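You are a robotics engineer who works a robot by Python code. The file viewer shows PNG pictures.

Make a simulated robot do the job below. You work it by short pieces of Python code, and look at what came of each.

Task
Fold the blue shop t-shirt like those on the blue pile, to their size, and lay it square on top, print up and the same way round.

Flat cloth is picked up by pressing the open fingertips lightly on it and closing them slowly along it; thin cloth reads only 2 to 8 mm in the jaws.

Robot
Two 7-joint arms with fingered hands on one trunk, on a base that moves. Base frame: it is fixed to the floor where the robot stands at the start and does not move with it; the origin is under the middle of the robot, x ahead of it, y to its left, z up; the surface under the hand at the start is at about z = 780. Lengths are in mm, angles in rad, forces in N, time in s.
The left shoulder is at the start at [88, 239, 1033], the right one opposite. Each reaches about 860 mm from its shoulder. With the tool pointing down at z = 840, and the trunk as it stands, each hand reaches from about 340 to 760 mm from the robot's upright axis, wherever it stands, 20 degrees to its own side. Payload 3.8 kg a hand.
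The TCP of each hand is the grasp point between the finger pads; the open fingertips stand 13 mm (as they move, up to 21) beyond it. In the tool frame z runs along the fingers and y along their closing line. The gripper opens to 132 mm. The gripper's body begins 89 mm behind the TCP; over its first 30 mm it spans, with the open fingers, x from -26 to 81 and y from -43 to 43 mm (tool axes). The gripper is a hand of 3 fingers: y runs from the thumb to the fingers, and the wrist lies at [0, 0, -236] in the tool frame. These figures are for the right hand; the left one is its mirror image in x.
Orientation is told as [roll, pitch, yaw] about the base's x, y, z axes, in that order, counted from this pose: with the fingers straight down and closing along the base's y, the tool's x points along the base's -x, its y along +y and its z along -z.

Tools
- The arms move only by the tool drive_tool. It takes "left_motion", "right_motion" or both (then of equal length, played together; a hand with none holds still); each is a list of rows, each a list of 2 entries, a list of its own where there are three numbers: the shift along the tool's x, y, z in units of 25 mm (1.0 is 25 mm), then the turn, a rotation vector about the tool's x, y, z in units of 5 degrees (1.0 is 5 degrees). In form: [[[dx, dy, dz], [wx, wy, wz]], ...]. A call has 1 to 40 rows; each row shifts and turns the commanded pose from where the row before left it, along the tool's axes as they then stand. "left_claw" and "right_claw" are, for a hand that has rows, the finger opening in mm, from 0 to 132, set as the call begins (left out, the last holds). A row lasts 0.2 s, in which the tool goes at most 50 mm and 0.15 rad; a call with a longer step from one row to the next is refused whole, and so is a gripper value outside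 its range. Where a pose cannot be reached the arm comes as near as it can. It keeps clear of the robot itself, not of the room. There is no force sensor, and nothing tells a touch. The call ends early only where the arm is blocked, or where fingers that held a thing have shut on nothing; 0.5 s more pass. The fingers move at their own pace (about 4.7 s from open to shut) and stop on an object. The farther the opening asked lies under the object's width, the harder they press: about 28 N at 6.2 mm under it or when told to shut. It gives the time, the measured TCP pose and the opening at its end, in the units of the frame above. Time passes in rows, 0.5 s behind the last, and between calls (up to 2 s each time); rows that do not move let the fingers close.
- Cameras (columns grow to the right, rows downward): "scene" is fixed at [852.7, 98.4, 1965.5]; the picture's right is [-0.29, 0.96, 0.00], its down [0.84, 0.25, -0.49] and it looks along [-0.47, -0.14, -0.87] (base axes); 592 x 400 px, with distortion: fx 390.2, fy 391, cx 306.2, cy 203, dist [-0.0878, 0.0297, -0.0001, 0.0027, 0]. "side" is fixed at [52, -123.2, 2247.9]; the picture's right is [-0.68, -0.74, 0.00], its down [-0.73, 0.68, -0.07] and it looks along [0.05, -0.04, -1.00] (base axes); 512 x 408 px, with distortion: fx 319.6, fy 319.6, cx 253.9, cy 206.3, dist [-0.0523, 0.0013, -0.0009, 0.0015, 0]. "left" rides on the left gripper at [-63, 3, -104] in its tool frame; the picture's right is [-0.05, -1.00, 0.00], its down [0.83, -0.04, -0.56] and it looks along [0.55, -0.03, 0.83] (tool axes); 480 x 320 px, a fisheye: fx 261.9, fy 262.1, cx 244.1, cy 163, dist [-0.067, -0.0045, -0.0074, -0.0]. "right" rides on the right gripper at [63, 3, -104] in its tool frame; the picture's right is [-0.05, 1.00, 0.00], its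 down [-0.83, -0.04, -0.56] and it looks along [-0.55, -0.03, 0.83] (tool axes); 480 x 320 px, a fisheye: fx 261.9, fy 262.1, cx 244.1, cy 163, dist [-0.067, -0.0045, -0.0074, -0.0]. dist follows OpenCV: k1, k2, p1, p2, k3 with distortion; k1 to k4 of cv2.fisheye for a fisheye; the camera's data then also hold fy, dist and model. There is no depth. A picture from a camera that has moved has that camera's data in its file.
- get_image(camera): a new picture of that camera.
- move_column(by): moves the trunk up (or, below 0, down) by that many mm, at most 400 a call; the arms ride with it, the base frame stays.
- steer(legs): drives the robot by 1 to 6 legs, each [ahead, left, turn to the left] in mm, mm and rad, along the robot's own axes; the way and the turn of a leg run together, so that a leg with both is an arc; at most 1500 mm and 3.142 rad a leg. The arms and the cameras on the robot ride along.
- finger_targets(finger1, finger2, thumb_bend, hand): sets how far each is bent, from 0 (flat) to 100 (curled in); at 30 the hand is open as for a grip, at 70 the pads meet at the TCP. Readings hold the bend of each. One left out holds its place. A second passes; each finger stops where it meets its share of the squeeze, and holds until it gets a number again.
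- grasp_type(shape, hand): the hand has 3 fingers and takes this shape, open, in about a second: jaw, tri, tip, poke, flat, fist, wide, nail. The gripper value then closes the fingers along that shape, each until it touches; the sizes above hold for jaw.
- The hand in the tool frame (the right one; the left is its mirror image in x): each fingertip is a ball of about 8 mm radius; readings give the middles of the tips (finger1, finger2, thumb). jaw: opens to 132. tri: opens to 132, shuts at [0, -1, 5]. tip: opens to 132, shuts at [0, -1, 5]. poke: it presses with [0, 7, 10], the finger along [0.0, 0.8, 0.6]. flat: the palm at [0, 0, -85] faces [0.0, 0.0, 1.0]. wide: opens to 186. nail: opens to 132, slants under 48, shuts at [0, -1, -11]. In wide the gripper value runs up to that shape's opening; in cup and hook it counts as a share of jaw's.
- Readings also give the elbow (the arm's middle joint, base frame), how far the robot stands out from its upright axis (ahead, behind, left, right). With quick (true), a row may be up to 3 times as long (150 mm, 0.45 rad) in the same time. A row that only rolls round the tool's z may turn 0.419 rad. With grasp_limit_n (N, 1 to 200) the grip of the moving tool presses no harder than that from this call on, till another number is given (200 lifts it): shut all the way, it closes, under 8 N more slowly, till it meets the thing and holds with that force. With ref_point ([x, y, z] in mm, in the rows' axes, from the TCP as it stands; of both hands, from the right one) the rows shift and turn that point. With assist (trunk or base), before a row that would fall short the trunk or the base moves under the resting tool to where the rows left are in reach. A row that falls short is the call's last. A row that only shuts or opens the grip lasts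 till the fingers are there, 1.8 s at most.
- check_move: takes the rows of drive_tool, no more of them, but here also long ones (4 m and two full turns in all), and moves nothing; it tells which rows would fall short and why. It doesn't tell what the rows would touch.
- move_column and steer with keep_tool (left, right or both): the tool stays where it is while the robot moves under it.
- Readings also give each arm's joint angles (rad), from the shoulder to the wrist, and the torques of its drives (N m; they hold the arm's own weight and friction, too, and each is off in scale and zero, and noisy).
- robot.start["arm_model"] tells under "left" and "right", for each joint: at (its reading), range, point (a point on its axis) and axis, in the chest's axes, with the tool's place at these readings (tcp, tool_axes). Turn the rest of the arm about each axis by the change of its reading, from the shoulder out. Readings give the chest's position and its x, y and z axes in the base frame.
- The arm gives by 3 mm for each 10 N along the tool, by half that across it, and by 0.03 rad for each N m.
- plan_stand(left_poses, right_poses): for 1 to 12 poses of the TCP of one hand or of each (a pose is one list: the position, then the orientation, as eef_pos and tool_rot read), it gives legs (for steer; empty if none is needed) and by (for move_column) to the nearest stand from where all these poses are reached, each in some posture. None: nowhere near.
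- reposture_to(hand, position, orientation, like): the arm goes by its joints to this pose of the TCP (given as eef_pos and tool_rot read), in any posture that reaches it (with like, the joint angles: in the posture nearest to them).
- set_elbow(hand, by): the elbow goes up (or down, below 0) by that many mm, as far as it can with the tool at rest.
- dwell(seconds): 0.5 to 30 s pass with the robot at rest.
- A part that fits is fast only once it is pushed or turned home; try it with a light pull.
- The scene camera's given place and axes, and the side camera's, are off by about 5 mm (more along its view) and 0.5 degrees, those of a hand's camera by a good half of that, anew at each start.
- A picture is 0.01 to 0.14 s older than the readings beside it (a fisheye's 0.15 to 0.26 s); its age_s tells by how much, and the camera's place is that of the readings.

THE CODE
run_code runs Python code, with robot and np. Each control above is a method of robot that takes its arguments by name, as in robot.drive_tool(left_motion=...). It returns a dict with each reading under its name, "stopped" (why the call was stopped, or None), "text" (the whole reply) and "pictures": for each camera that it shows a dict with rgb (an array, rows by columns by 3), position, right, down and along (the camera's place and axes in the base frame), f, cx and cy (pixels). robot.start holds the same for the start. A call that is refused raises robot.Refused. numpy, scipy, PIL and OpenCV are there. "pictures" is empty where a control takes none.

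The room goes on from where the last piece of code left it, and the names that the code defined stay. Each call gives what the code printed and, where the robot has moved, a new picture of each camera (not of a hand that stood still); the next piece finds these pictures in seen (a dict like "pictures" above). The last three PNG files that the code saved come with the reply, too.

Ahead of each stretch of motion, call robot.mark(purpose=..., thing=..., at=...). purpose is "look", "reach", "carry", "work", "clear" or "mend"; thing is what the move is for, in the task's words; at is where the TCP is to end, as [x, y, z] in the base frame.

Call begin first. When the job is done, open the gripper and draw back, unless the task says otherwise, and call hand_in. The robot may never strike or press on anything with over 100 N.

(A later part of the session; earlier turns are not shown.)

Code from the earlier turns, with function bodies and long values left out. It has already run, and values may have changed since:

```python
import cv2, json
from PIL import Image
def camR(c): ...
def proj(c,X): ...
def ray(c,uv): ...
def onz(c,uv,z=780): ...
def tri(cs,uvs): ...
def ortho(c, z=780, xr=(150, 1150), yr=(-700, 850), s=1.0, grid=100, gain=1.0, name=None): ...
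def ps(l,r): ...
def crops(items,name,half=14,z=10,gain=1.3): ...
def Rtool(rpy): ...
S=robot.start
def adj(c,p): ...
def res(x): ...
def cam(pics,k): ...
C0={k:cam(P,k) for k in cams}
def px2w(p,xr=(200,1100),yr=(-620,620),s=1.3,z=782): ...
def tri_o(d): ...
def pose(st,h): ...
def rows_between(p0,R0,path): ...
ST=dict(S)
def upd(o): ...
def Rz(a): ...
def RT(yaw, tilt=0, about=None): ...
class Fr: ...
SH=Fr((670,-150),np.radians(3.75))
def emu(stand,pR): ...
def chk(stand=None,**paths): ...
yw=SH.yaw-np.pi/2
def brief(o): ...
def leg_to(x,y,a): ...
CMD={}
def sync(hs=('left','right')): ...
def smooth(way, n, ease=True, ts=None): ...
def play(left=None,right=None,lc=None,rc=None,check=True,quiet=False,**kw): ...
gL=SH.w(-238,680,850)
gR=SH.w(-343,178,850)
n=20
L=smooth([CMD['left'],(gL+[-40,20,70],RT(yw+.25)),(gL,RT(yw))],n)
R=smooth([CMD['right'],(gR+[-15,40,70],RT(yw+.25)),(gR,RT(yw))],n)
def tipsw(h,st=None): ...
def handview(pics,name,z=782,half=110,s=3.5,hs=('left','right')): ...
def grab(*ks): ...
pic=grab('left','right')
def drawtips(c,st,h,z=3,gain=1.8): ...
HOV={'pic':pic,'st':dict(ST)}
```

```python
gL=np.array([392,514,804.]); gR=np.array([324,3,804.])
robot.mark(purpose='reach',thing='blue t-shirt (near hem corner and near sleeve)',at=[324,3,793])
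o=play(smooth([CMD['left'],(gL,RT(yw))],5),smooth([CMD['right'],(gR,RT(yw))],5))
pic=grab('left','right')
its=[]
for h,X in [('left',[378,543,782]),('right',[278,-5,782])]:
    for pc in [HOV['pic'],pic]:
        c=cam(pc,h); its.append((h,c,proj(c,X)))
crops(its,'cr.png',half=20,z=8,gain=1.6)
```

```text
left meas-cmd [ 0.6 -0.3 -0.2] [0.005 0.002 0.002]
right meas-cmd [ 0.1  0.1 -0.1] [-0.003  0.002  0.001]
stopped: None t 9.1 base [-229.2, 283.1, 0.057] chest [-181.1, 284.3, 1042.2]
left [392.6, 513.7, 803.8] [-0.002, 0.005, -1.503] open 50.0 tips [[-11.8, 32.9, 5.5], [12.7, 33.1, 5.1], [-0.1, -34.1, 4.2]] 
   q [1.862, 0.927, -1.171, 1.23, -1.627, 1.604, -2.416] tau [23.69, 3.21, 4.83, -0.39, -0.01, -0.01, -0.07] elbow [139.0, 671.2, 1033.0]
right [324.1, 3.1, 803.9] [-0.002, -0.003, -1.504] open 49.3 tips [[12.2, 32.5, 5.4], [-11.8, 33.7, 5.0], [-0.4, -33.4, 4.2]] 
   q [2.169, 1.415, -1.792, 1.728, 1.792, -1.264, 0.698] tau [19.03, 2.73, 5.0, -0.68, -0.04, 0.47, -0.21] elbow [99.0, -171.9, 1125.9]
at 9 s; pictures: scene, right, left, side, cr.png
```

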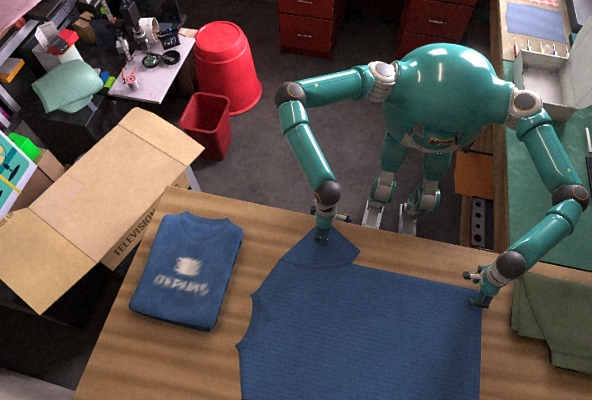

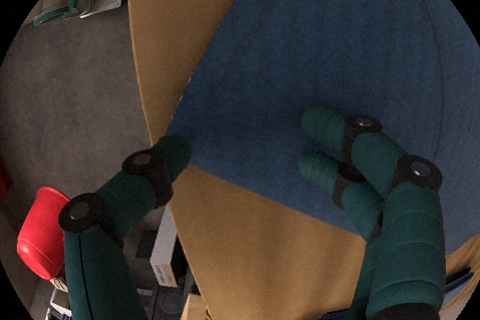

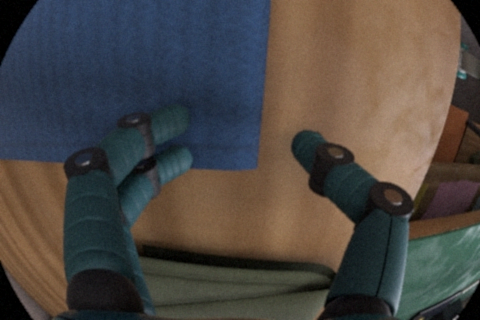

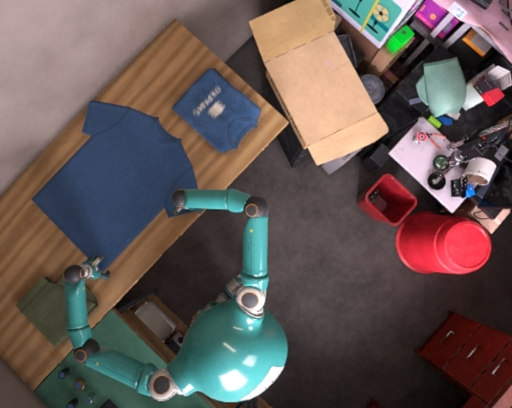

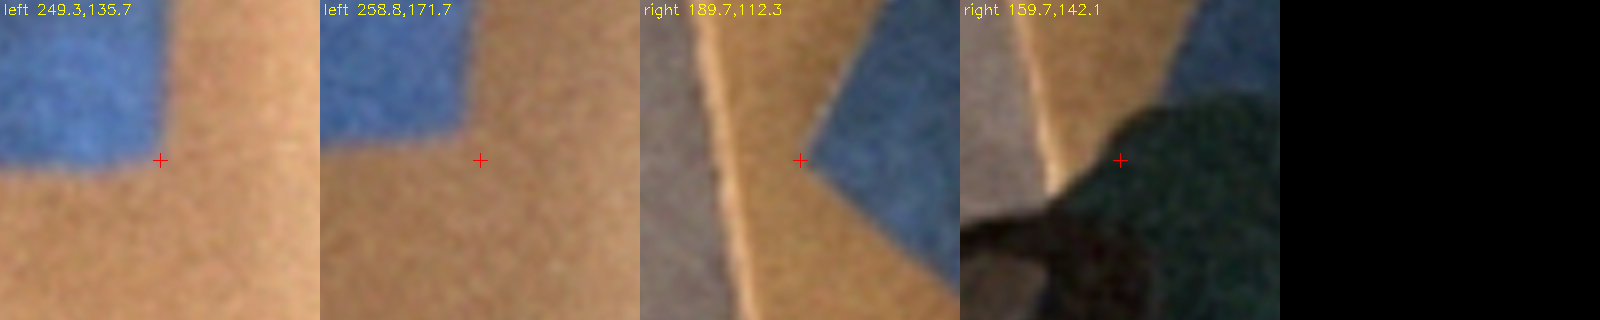

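```python
def sweep(c1,c2,xr,yr,zs):
    out=[]
    for z in zs:
        a=ortho(c1,z=z,xr=xr,yr=yr,s=2,grid=0).astype(float); b=ortho(c2,z=z,xr=xr,yr=yr,s=2,grid=0).astype(float)
        fa=cv2.GaussianBlur((a[...,2]-a[...,0])/(a.sum(2)+9),(0,0),2); fb=cv2.GaussianBlur((b[...,2]-b[...,0])/(b.sum(2)+9),(0,0),2)
        out.append(np.mean((fa-fb)**2))
    return zs[int(np.argmin(out))],np.round(np.min(out),5)
zs=np.arange(760,800,.5)
l1,l2=cam(HOV['pic'],'left'),cam(pic,'left'); r1,r2=cam(HOV['pic'],'right'),cam(pic,'right')
print(sweep(l1,l2,(368,410),(530,560),zs),sweep(r1,r2,(300,345),(25,70),zs),sweep(r1,r2,(295,335),(-55,-20),zs))
print(tri([l1,l2],[(249.6,136.3),(256.8,169.0)]))
```

```text
(np.float64(769.5), np.float64(0.00057)) (np.float64(776.0), np.float64(9e-05)) (np.float64(775.0), np.float64(6e-05))
(array([376.73577749, 551.87810433, 766.4900741 ]), [0.5, 0.5])
at 9 s; pictures: none, as the robot has not moved
```

```python
gL[2]=792; gR[2]=792
o=play(smooth([CMD['left'],(gL,RT(yw))],4),smooth([CMD['right'],(gR,RT(yw))],4))
print(o['left_bend'],o['right_bend'])
```

```text
left meas-cmd [0.9 0.4 4.3] [ 0.006 -0.009  0.004]
right meas-cmd [0.1 0.3 3. ] [-0.003 -0.004  0.001]
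stopped: None t 10.3 base [-229.2, 283.1, 0.057] chest [-182.1, 284.0, 1042.6]
left [392.9, 514.4, 796.3] [0.009, 0.005, -1.501] open 50.0 tips [[-11.8, 32.4, 5.1], [11.8, 32.4, 5.4], [-0.1, -34.1, 4.2]] 
   q [1.847, 0.927, -1.173, 1.236, -1.639, 1.583, -2.414] tau [16.83, 2.57, 3.06, -0.03, 0.21, 0.02, -0.04] elbow [138.2, 672.0, 1029.2]
right [324.1, 3.3, 795.0] [0.004, -0.003, -1.504] open 49.7 tips [[12.2, 32.5, 5.4], [-11.8, 33.7, 5.0], [-0.4, -33.4, 4.2]] 
   q [2.149, 1.408, -1.794, 1.728, 1.778, -1.241, 0.703] tau [15.56, 1.99, 4.05, -0.23, 0.27, 0.59, -0.22] elbow [99.9, -171.9, 1121.9]
[55.0, 55.0, 55.0] [55.0, 55.0, 55.0]
at 10 s; pictures: scene, right, left, side
```

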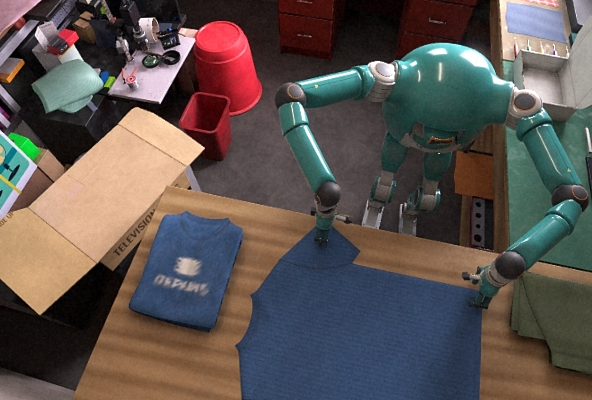

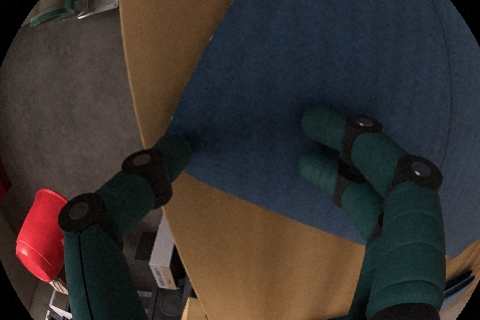

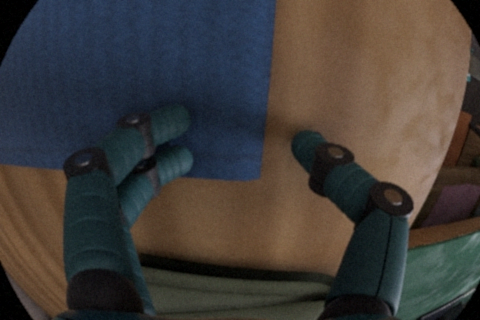

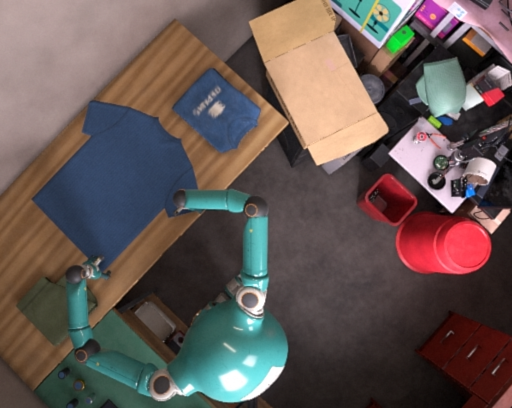

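```python
robot.mark(purpose='work',thing='blue t-shirt (pinch near side)',at=gR.tolist())
gL[2]=793.5; gR[2]=792.5
o=play([(gL.copy(),RT(yw))]*11,[(gR.copy(),RT(yw))]*11,lc=0,rc=0)
def big(pics,ks,name,z=2,gain=1.5):
    Image.fromarray(np.hstack([cv2.resize(np.clip(pics[k]['rgb']*gain,0,255).astype(np.uint8),None,fx=z,fy=z,interpolation=cv2.INTER_CUBIC) for k in ks])).save(name)
pic=grab('left','right'); big(pic,['left','right'],'hb.png')
```

```text
left meas-cmd [1.2 0.2 4. ] [ 0.004 -0.005  0.004]
right meas-cmd [1.1 1.4 3.8] [-0.002 -0.005  0.002]
stopped: None t 13.0 base [-229.2, 283.1, 0.059] chest [-181.8, 284.1, 1042.5]
left [393.2, 514.2, 797.5] [0.005, 0.004, -1.501] open 0.0 tips [[-12.7, 10.9, 6.1], [12.0, 9.0, 4.9], [-0.5, -6.4, 5.7]] 
   q [1.85, 0.925, -1.173, 1.23, -1.637, 1.588, -2.416] tau [18.11, 1.95, 2.74, -0.65, 0.27, 0.33, -0.07] elbow [138.8, 670.9, 1030.1]
right [325.1, 4.4, 796.3] [0.005, -0.002, -1.503] open 0.0 tips [[12.0, 5.8, 7.3], [-12.1, 6.0, 7.4], [0.5, -10.2, 5.1]] 
   q [2.152, 1.408, -1.792, 1.726, 1.78, -1.241, 0.702] tau [13.16, 1.61, 2.98, 0.28, 0.39, -0.14, -0.17] elbow [99.9, -171.9, 1121.9]
at 13 s; pictures: scene, right, left, side, hb.png
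```

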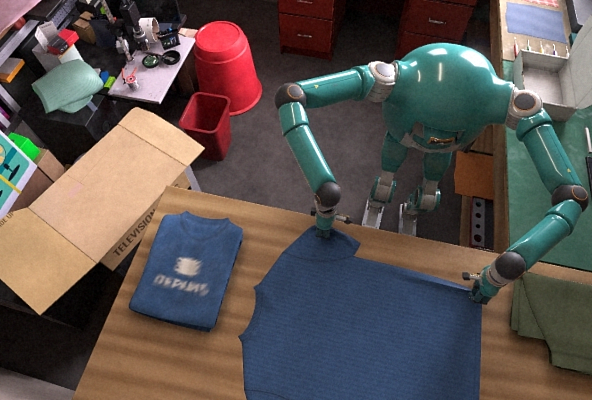

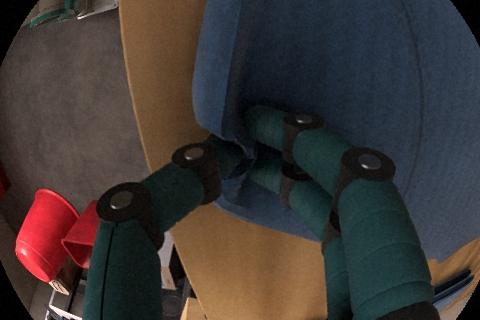

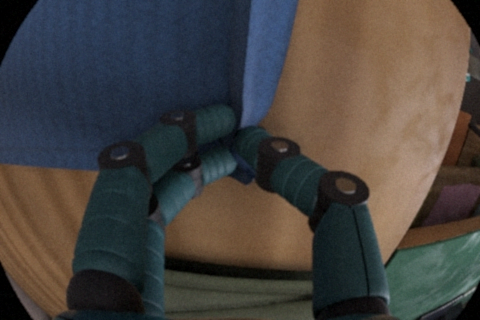

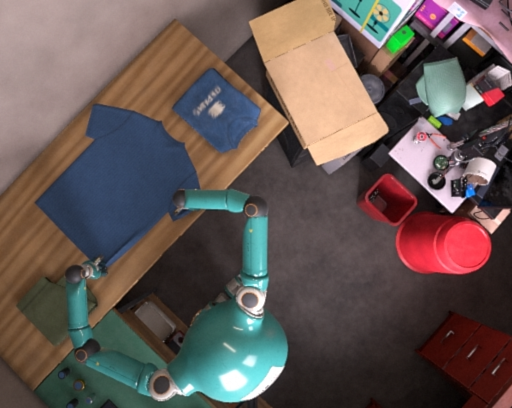

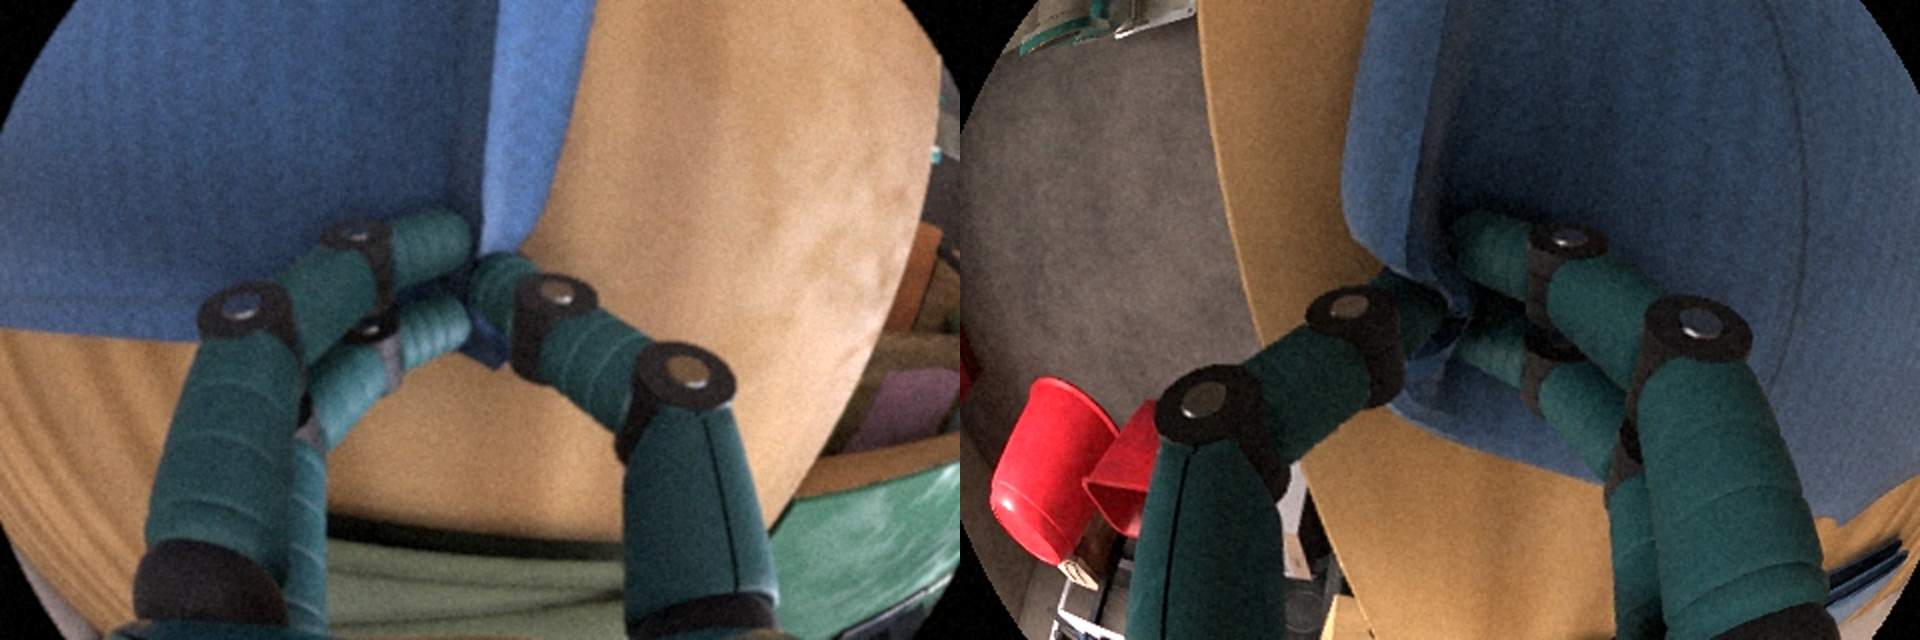

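```python
def shirtview(pics,name,fr=None,z=783,ks=('side','scene'),ur=(-480,420),vr=(-60,760),s=1.1,gain=1.5,grid=50):
    # shirt frame: up = +u, left = +v
    fr=fr or SH; ims=[]
    us=np.arange(ur[1],ur[0],-1/s); vs=np.arange(vr[1],vr[0],-1/s); U,V=np.meshgrid(us,vs,indexing='ij')
    X=np.concatenate([fr.O+U[...,None]*fr.u+V[...,None]*fr.v,np.full(U.shape+(1,),z)],-1)
    for k in ks:
        c=cam(pics,k); uv=proj(c,X).astype(np.float32)
        im=np.clip(cv2.remap(c['rgb'],uv[...,0],uv[...,1],cv2.INTER_CUBIC)*float(gain),0,255).astype(np.uint8); o=im.copy()
        gu=range(int(np.ceil(ur[0]/grid)*grid),ur[1]+1,grid); gv=range(int(np.ceil(vr[0]/grid)*grid),vr[1]+1,grid)
        for a in gu: r=int((ur[1]-a)*s); cv2.line(o,(0,r),(im.shape[1],r),(255,255,255),1)
        for a in gv: r=int((vr[1]-a)*s); cv2.line(o,(r,0),(r,im.shape[0]),(255,255,255),1)
        im=cv2.addWeighted(o,.22,im,.78,0)
        for a in gu: cv2.putText(im,str(a),(2,int((ur[1]-a)*s)-2),0,0.42,(255,255,0),1)
        for a in gv: cv2.putText(im,str(a),(int((vr[1]-a)*s)+2,12),0,0.42,(255,255,0),1)
        ims.append(im)
    Image.fromarray(np.hstack(ims)).save(name)
shirtview(seen,'sv.png')
print(SH.l(ST['left_eef_pos']),SH.l(ST['right_eef_pos']))
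```

```text
[-232.8  680.9] [-334.1  176.6]
at 13 s; pictures: sv.png
```

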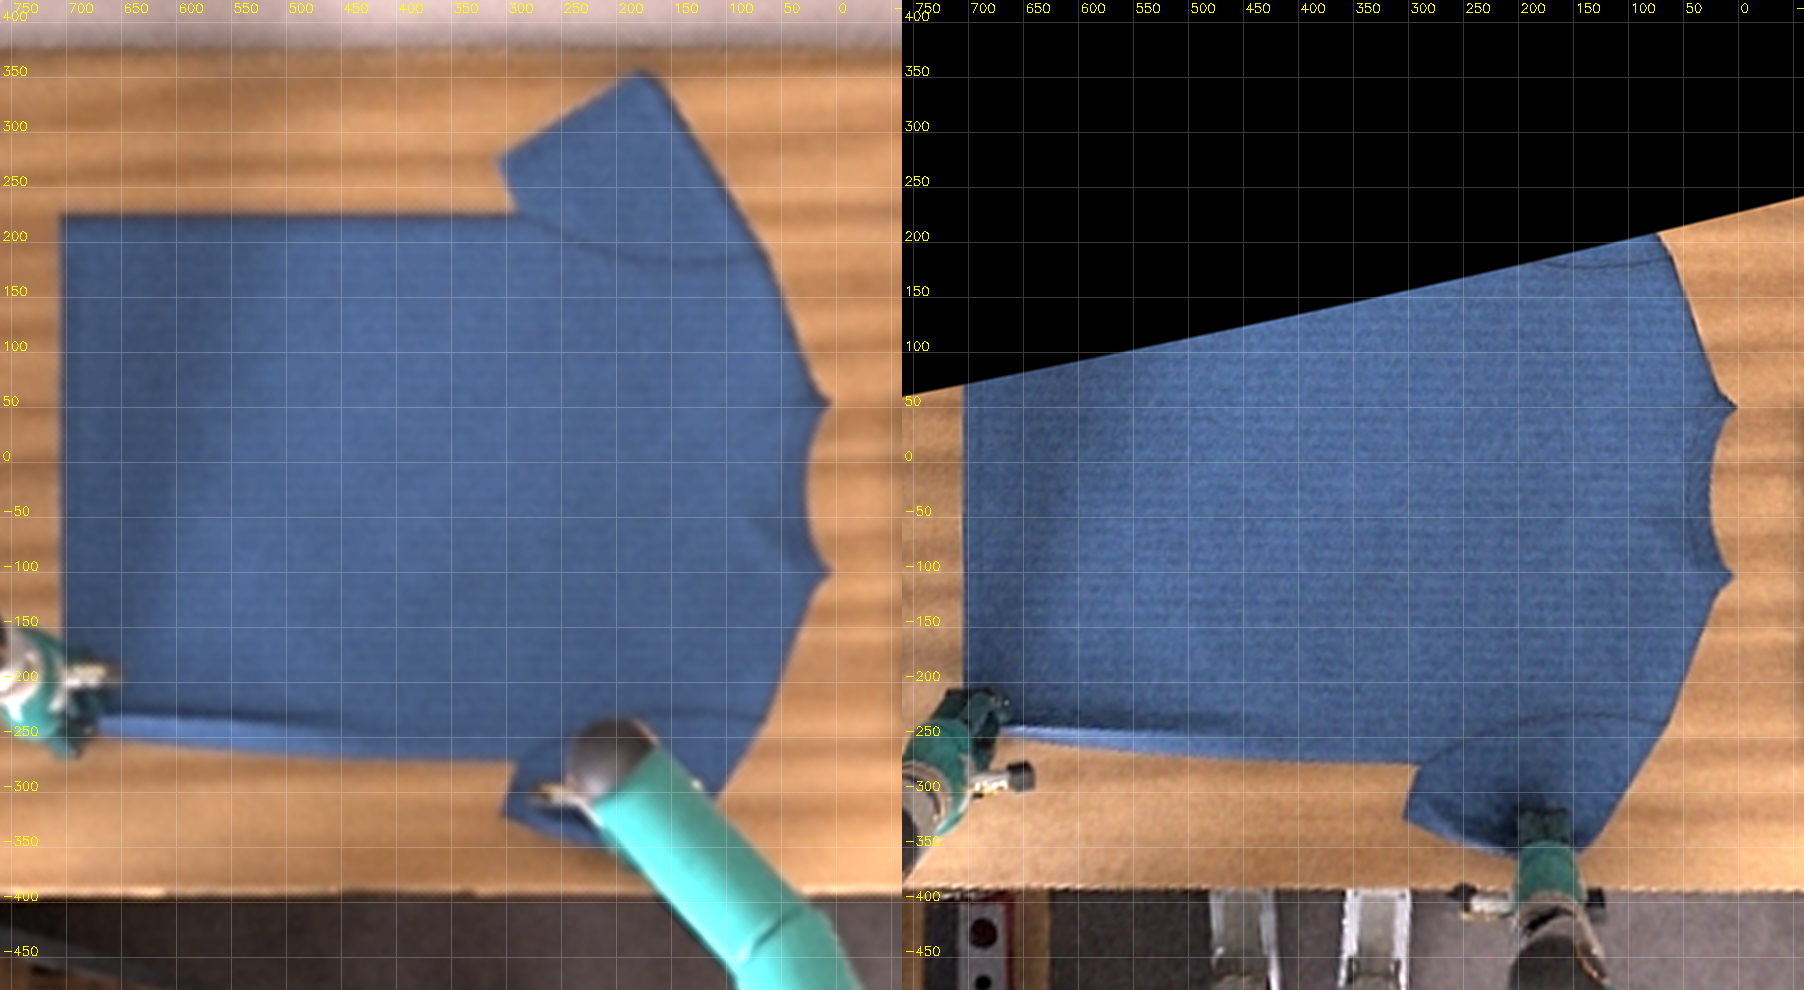

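```python
eL=SH.w(-420,681,823); eR=SH.w(-517,177,842)
robot.mark(purpose='work',thing='blue t-shirt (draw it closer by the near side)',at=eR.tolist())
n=16; ts=[0,.2,1]
L=smooth([CMD['left'],(SH.w(-250,681,813),RT(yw)),(eL,RT(yw))],n,ts=ts)
R=smooth([CMD['right'],(SH.w(-350,177,818),RT(yw)),(eR,RT(yw))],n,ts=ts)
o=play(L,R)
pic=grab('side','scene'); shirtview(pic,'sv.png',ur=(-600,220))
```

```text
left meas-cmd [0.2 0.2 0.1] [0.002 0.    0.002]
right meas-cmd [-0.2 -0.1  0. ] [-0.002 -0.     0.002]
stopped: None t 16.8 base [-229.2, 283.1, 0.057] chest [-181.1, 284.1, 1042.7]
left [206.6, 502.3, 823.1] [0.0, 0.002, -1.503] open 0.0 tips [[-12.6, 7.5, 3.9], [12.1, 8.7, 4.9], [0.2, -3.9, 4.0]] 
   q [1.747, 1.295, -1.096, 2.117, -1.527, 1.588, -1.897] tau [16.43, 2.91, 4.86, -1.33, 0.07, 0.11, -0.06] elbow [65.0, 765.1, 1054.2]
right [142.3, -7.3, 842.0] [0.0, -0.002, -1.503] open 0.0 tips [[12.4, 5.3, 6.2], [-12.2, 4.5, 6.9], [1.1, -7.4, 4.3]] 
   q [2.255, 1.874, -1.738, 2.433, 1.728, -1.367, 0.979] tau [8.93, 0.46, 4.27, -0.78, 0.16, 0.16, -0.22] elbow [-29.1, -244.9, 1134.9]
at 17 s; pictures: scene, right, left, side, sv.png
```

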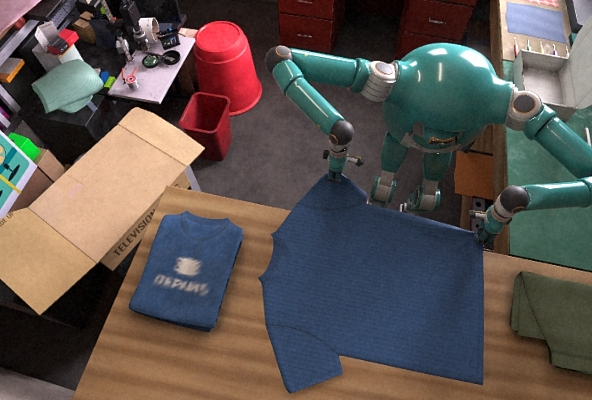

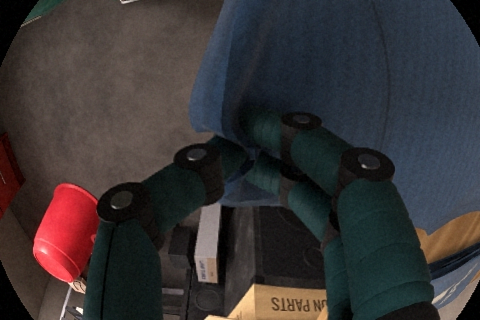

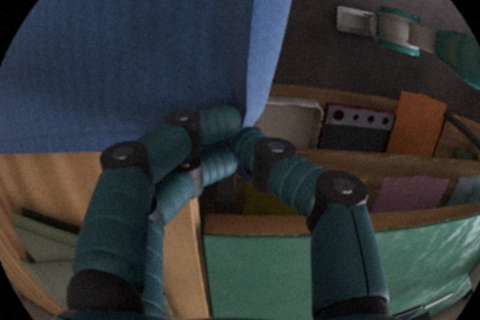

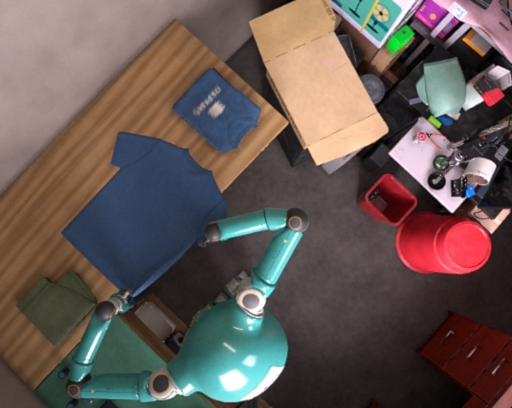

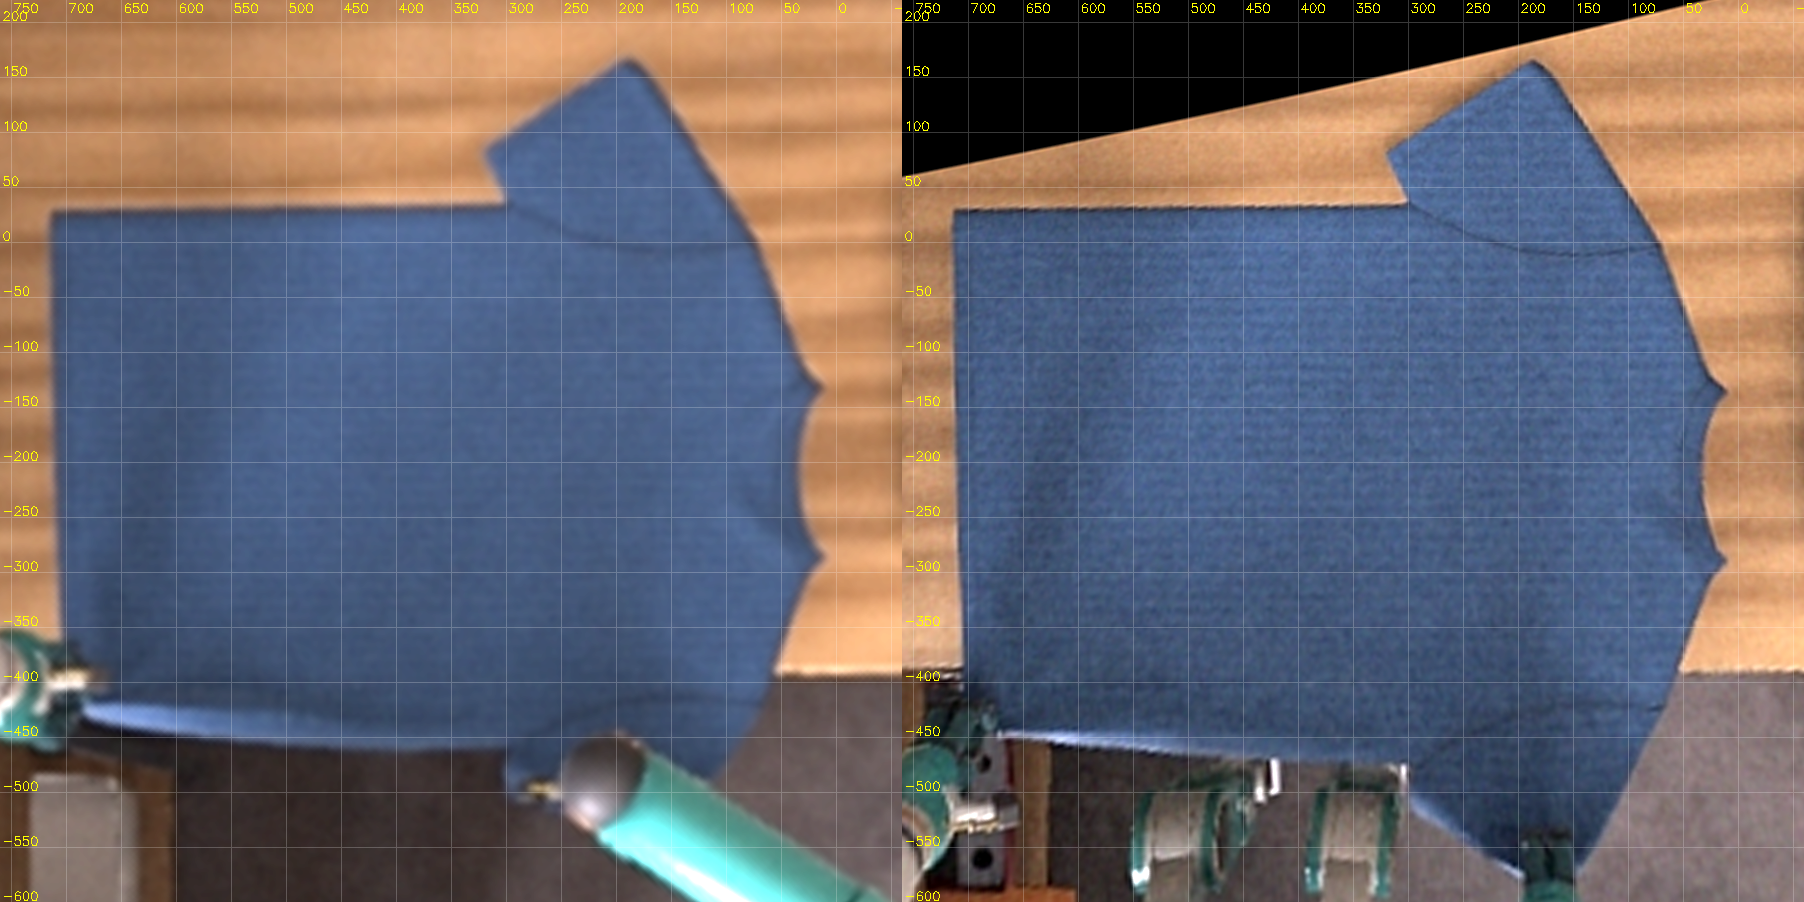

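```python
S2=Fr(SH.w(-212,11,0)[:2],np.radians(4.3)); yw=S2.yaw-np.pi/2
print(S2.O,S2.l(ST['left_eef_pos']),S2.l(ST['right_eef_pos']))
def easing(n): s=np.arange(1,n+1)/n; return s-0.7*np.sin(2*np.pi*s)/(2*np.pi)
def arcL(th,t): return (S2.w(-136-72*np.cos(th),672,793+68*np.sin(th)),RT(yw,t))
def arcR(th,t): return (S2.w(-136-174*np.cos(th),169,792+160*np.sin(th)),RT(yw,t))
e=easing(18); t1=np.radians(130)
L=[arcL(np.radians(27)+(t1-np.radians(27))*s,.55*s) for s in e]
R=[arcR(np.radians(18)+(t1-np.radians(18))*s,.2*s) for s in e]
print(L[0][0],R[0][0])
robot.mark(purpose='work',thing='blue t-shirt (fold near side in)',at=S2.w(35,169,808).tolist())
o=play(L,R)
pic=grab('side','scene'); shirtview(pic,'sv.png',fr=S2,ur=(-260,420))
```

```text
[ 457.73447385 -152.88901524] [-201.3  672.2] [-303.6  168.8]
[208.81361262 502.29146106 825.75666708] [146.35263268  -6.82487821 846.60402157]
left meas-cmd [-0.1  0.1 -0.3] [ 0.002 -0.002  0.002]
right meas-cmd [-0.3  0.1 -0.4] [ 0.002 -0.001 -0.   ]
stopped: None t 21.1 base [-229.2, 283.1, 0.057] chest [-181.1, 284.1, 1041.7]
left [317.8, 510.6, 844.8] [-0.548, 0.002, -1.494] open 0.0 tips [[-12.6, 7.5, 3.9], [12.1, 8.7, 4.9], [-0.5, -3.0, 4.2]] 
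   q [2.056, 0.805, -1.504, 0.866, -1.107, 1.953, -2.578] tau [24.81, 2.79, 3.63, -2.42, 0.12, 0.26, -0.07] elbow [159.8, 621.0, 1068.2]
right [420.7, 13.9, 914.2] [-0.199, 0.002, -1.496] open 0.0 tips [[11.8, 4.7, 5.6], [-12.1, 4.6, 3.8], [1.1, -7.4, 4.3]] 
   q [2.26, 0.965, -1.737, 0.768, 2.012, -1.775, 0.239] tau [26.41, 3.93, 3.58, -1.28, -0.02, 0.19, -0.17] elbow [176.0, -47.0, 1131.9]
at 21 s; pictures: scene, right, left, side, sv.png
```

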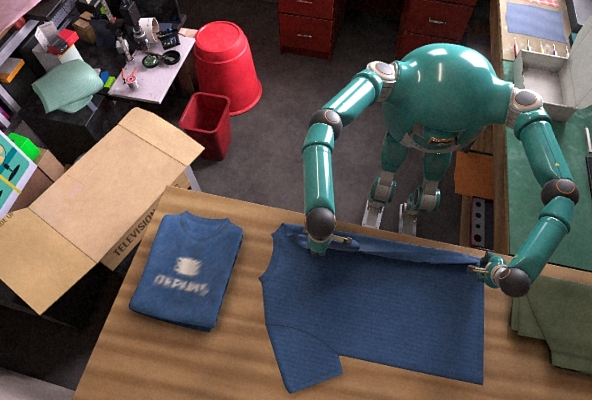

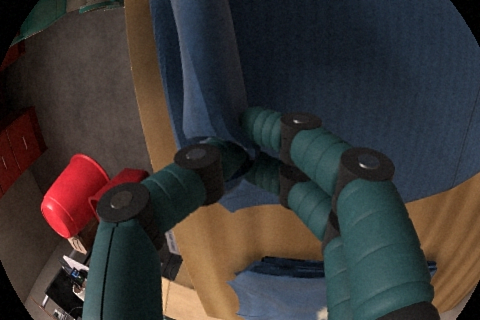

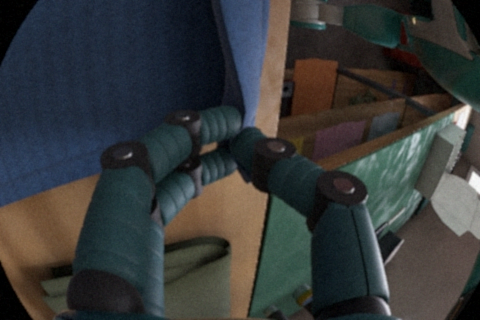

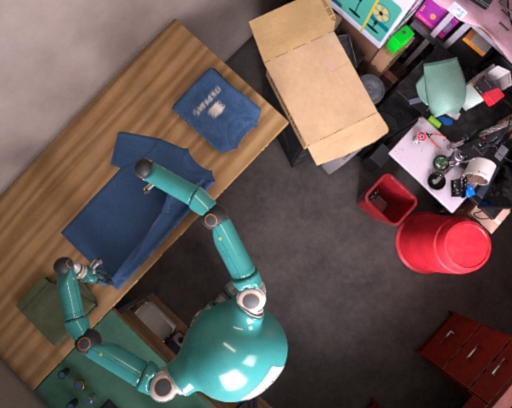

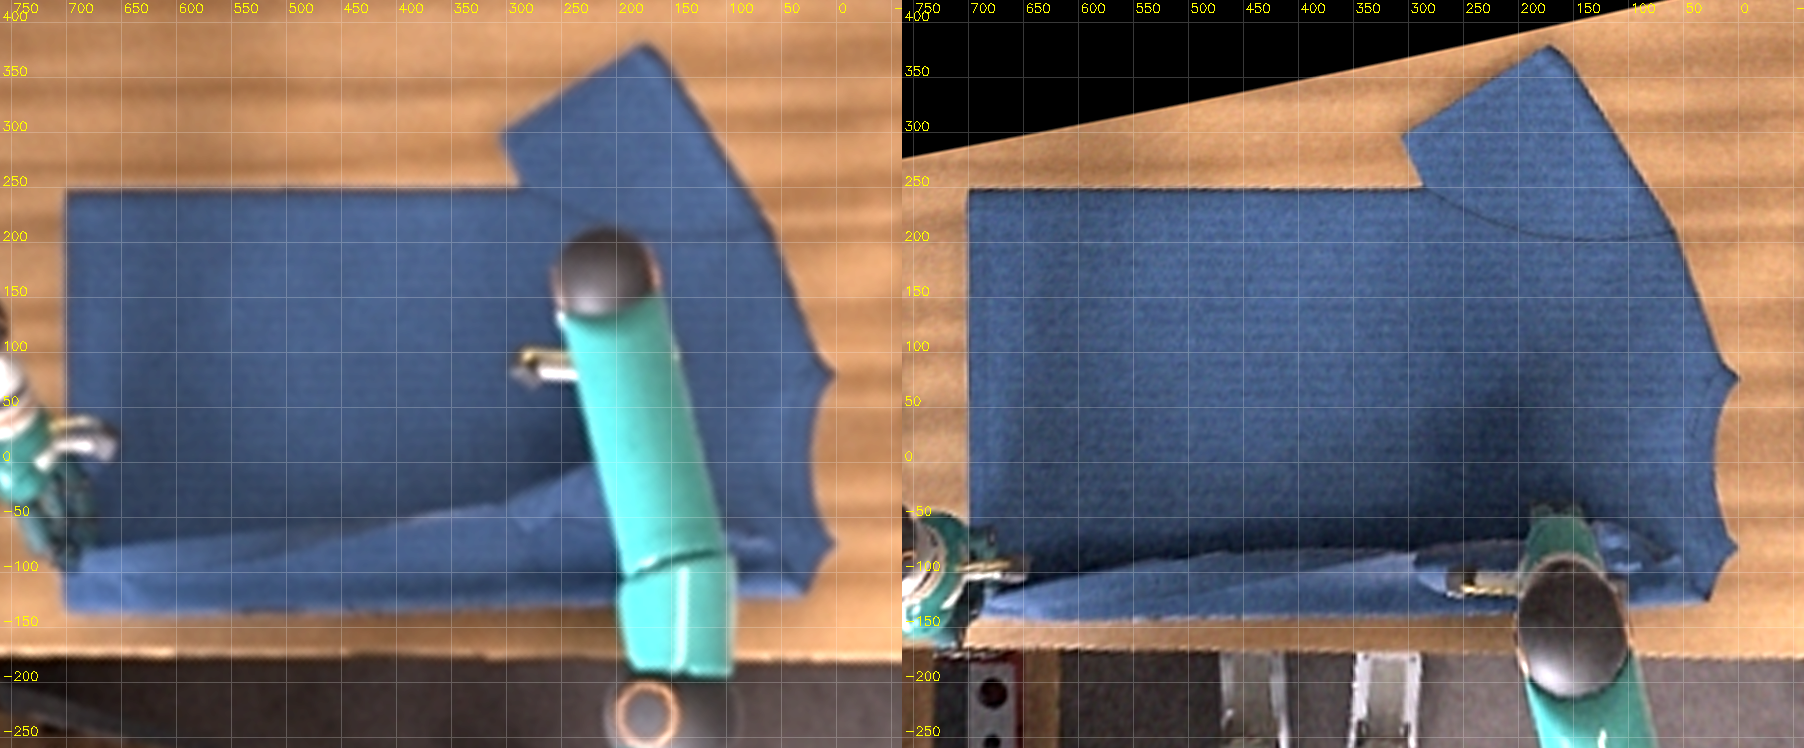

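```python
o=upd(robot.steer(legs=[leg_to(72,295,.07)],keep_tool='both')); brief(o)
for h in ['left','right']: print(np.array(ST[h+'_eef_pos'])-CMD[h][0])
sync()
pic=grab('side','scene'); shirtview(pic,'sv.png',fr=S2,ur=(-260,420))
```

```text
stopped: None t 29.9 base [72.5, 292.7, 0.073] chest [118.8, 297.3, 1042.5]
left [315.9, 511.9, 844.5] [-0.548, 0.0, -1.489] open 0.0 tips [[-12.6, 7.5, 3.9], [12.1, 8.7, 4.9], [-0.5, -3.0, 4.2]] 
   q [1.97, 1.435, -1.429, 2.365, -0.972, 1.506, -1.833] tau [13.42, 1.62, 3.97, -1.44, 0.39, 0.17, -0.06] elbow [331.1, 796.0, 1101.0]
right [420.6, 15.5, 913.9] [-0.203, -0.002, -1.489] open 0.0 tips [[11.8, 4.7, 5.6], [-12.1, 4.6, 3.8], [1.1, -7.4, 4.3]] 
   q [2.426, 1.827, -1.677, 2.314, 2.07, -1.648, 0.953] tau [10.33, -0.73, 4.62, -1.28, 0.23, 0.15, -0.16] elbow [290.9, -221.1, 1147.9]
[-1.98202515  1.40764381 -0.59102213]
[-0.37610608  1.67583552 -0.6671109 ]
at 30 s; pictures: scene, side, sv.png
```

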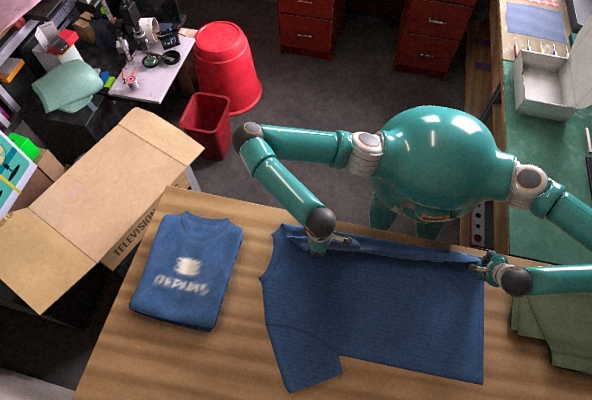

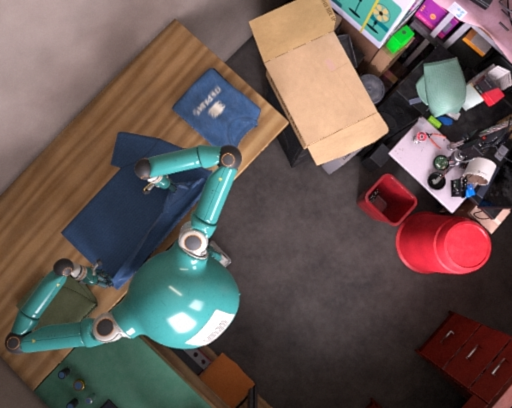

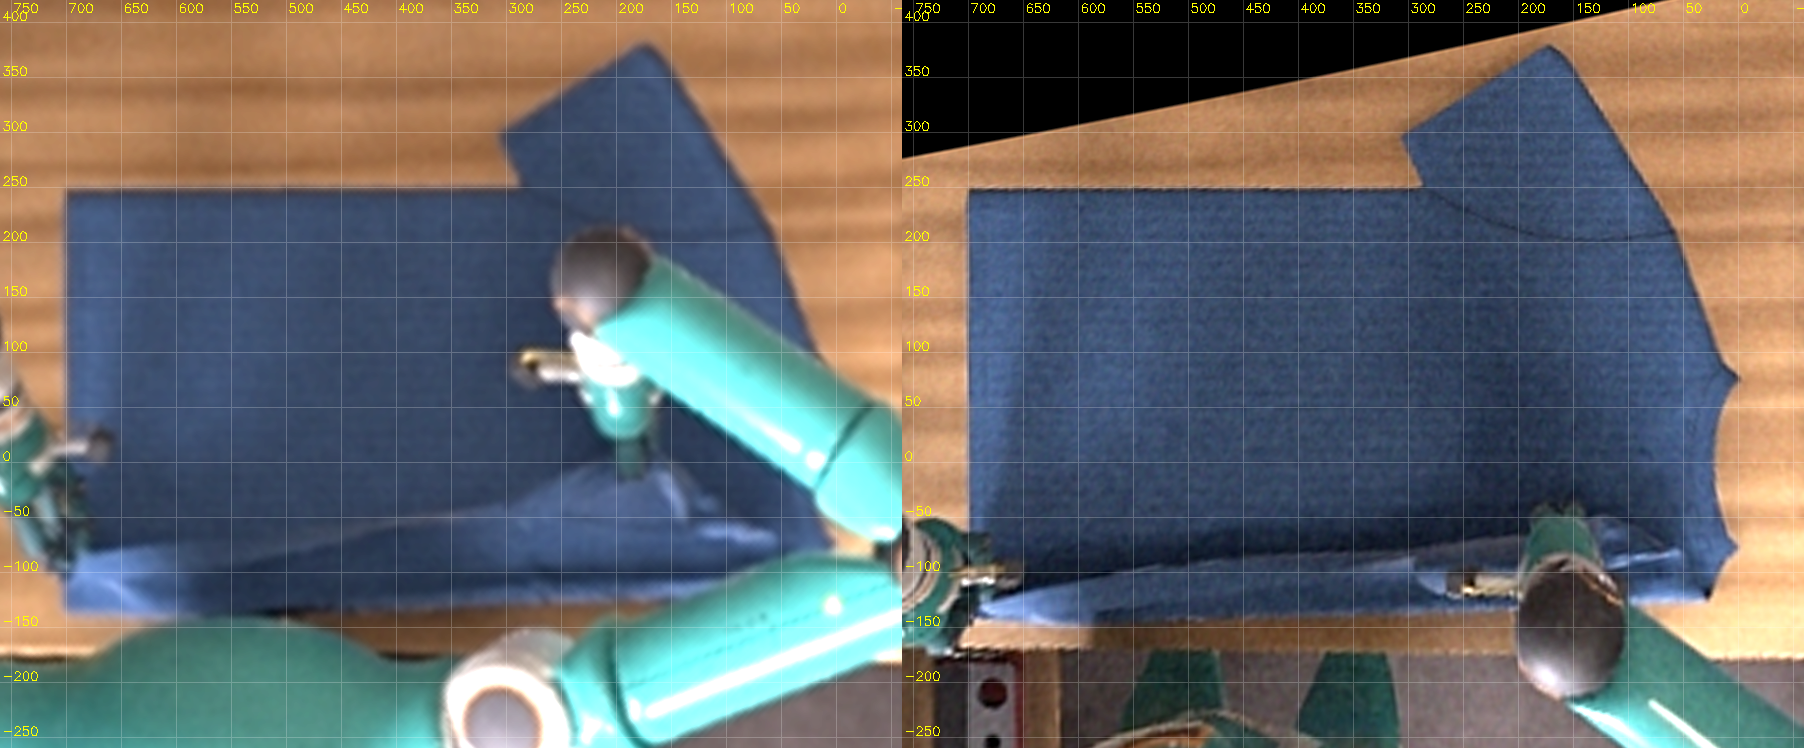

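```python
n=10; yw=S2.yaw-np.pi/2
L=smooth([CMD['left'],(S2.w(-76,672,831),RT(yw,.6)),(S2.w(-69,672,815),RT(yw,.6))],n,ts=[0,.55,1])
R=smooth([CMD['right'],(S2.w(14,169,866),RT(yw,.45)),(S2.w(32,169,815),RT(yw,.6))],n,ts=[0,.55,1])
o=play(L,R)
pic=grab('side','scene'); shirtview(pic,'sv.png',fr=S2,ur=(-200,400),z=786)
```

```text
left meas-cmd [-0.4  0.2 -0.2] [-0.002 -0.006  0.002]
right meas-cmd [ 0.1 -0.2  0.7] [-0.002 -0.001 -0.003]
stopped: None t 34.6 base [72.5, 292.7, 0.073] chest [118.5, 297.3, 1042.7]
left [338.1, 512.2, 814.8] [-0.594, -0.002, -1.494] open 0.0 tips [[-12.6, 7.5, 3.9], [12.1, 8.7, 4.9], [-0.5, -3.0, 4.2]] 
   q [1.897, 1.36, -1.459, 2.241, -1.021, 1.513, -1.909] tau [14.64, 2.68, 4.25, -0.72, 0.37, 0.17, -0.12] elbow [348.0, 787.0, 1080.1]
right [477.1, 17.8, 815.7] [-0.599, -0.002, -1.499] open 0.0 tips [[12.4, 3.8, 4.4], [-11.8, 3.7, 5.3], [1.1, -7.4, 4.3]] 
   q [2.143, 1.426, -1.843, 1.805, 2.149, -1.63, 0.698] tau [17.06, 2.67, 4.29, -0.22, 0.31, -0.06, -0.15] elbow [402.9, -158.8, 1120.0]
at 35 s; pictures: scene, right, left, side, sv.png
```

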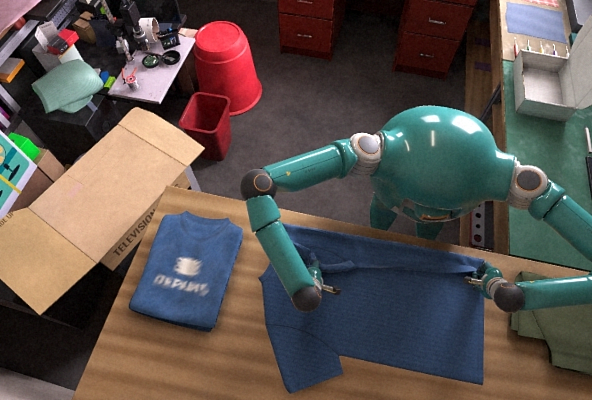

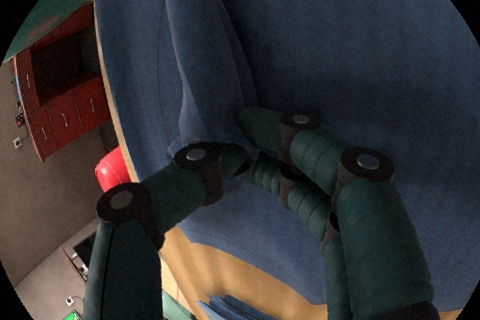

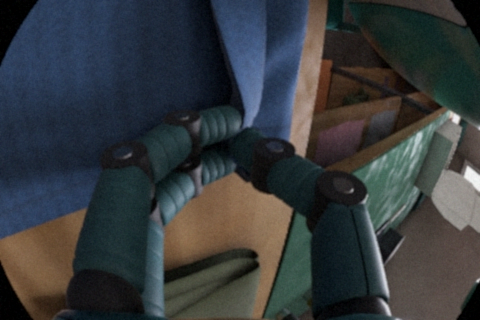

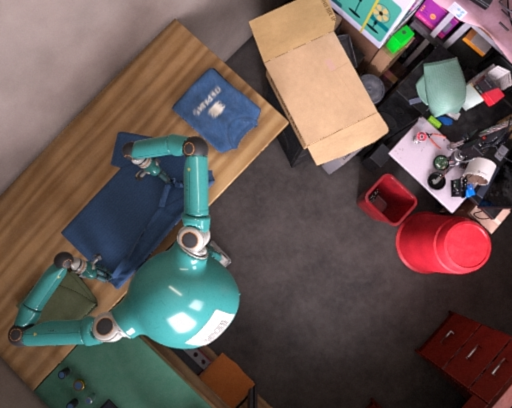

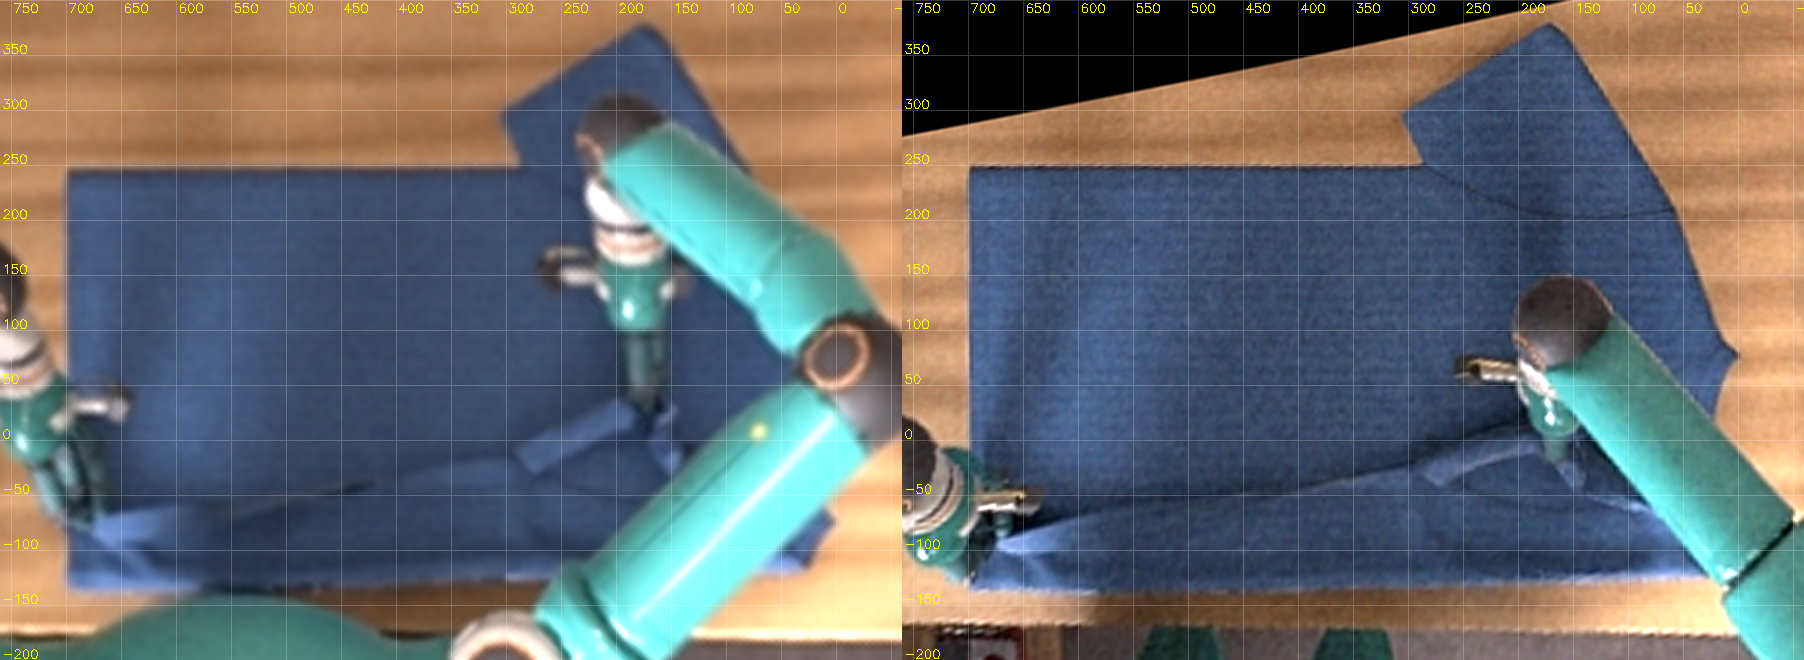

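```python
def crop(c,box,name,z=6,gain=1.8):
    x0,y0,x1,y1=box
    im=cv2.resize(np.clip(c['rgb'][y0:y1,x0:x1]*float(gain),0,255).astype(np.uint8),None,fx=z,fy=z,interpolation=cv2.INTER_CUBIC)
    Image.fromarray(im).save(name)
pic=grab('side','scene','left','right')
crop(pic['scene'],(250,205,510,320),'c1.png',z=7,gain=2.2)
crop(pic['side'],(85,155,225,300),'c2.png',z=8,gain=2.0)
big(pic,['left','right'],'hb.png',gain=2.2)
```

```text
at 37 s; pictures: c1.png, c2.png, hb.png
```

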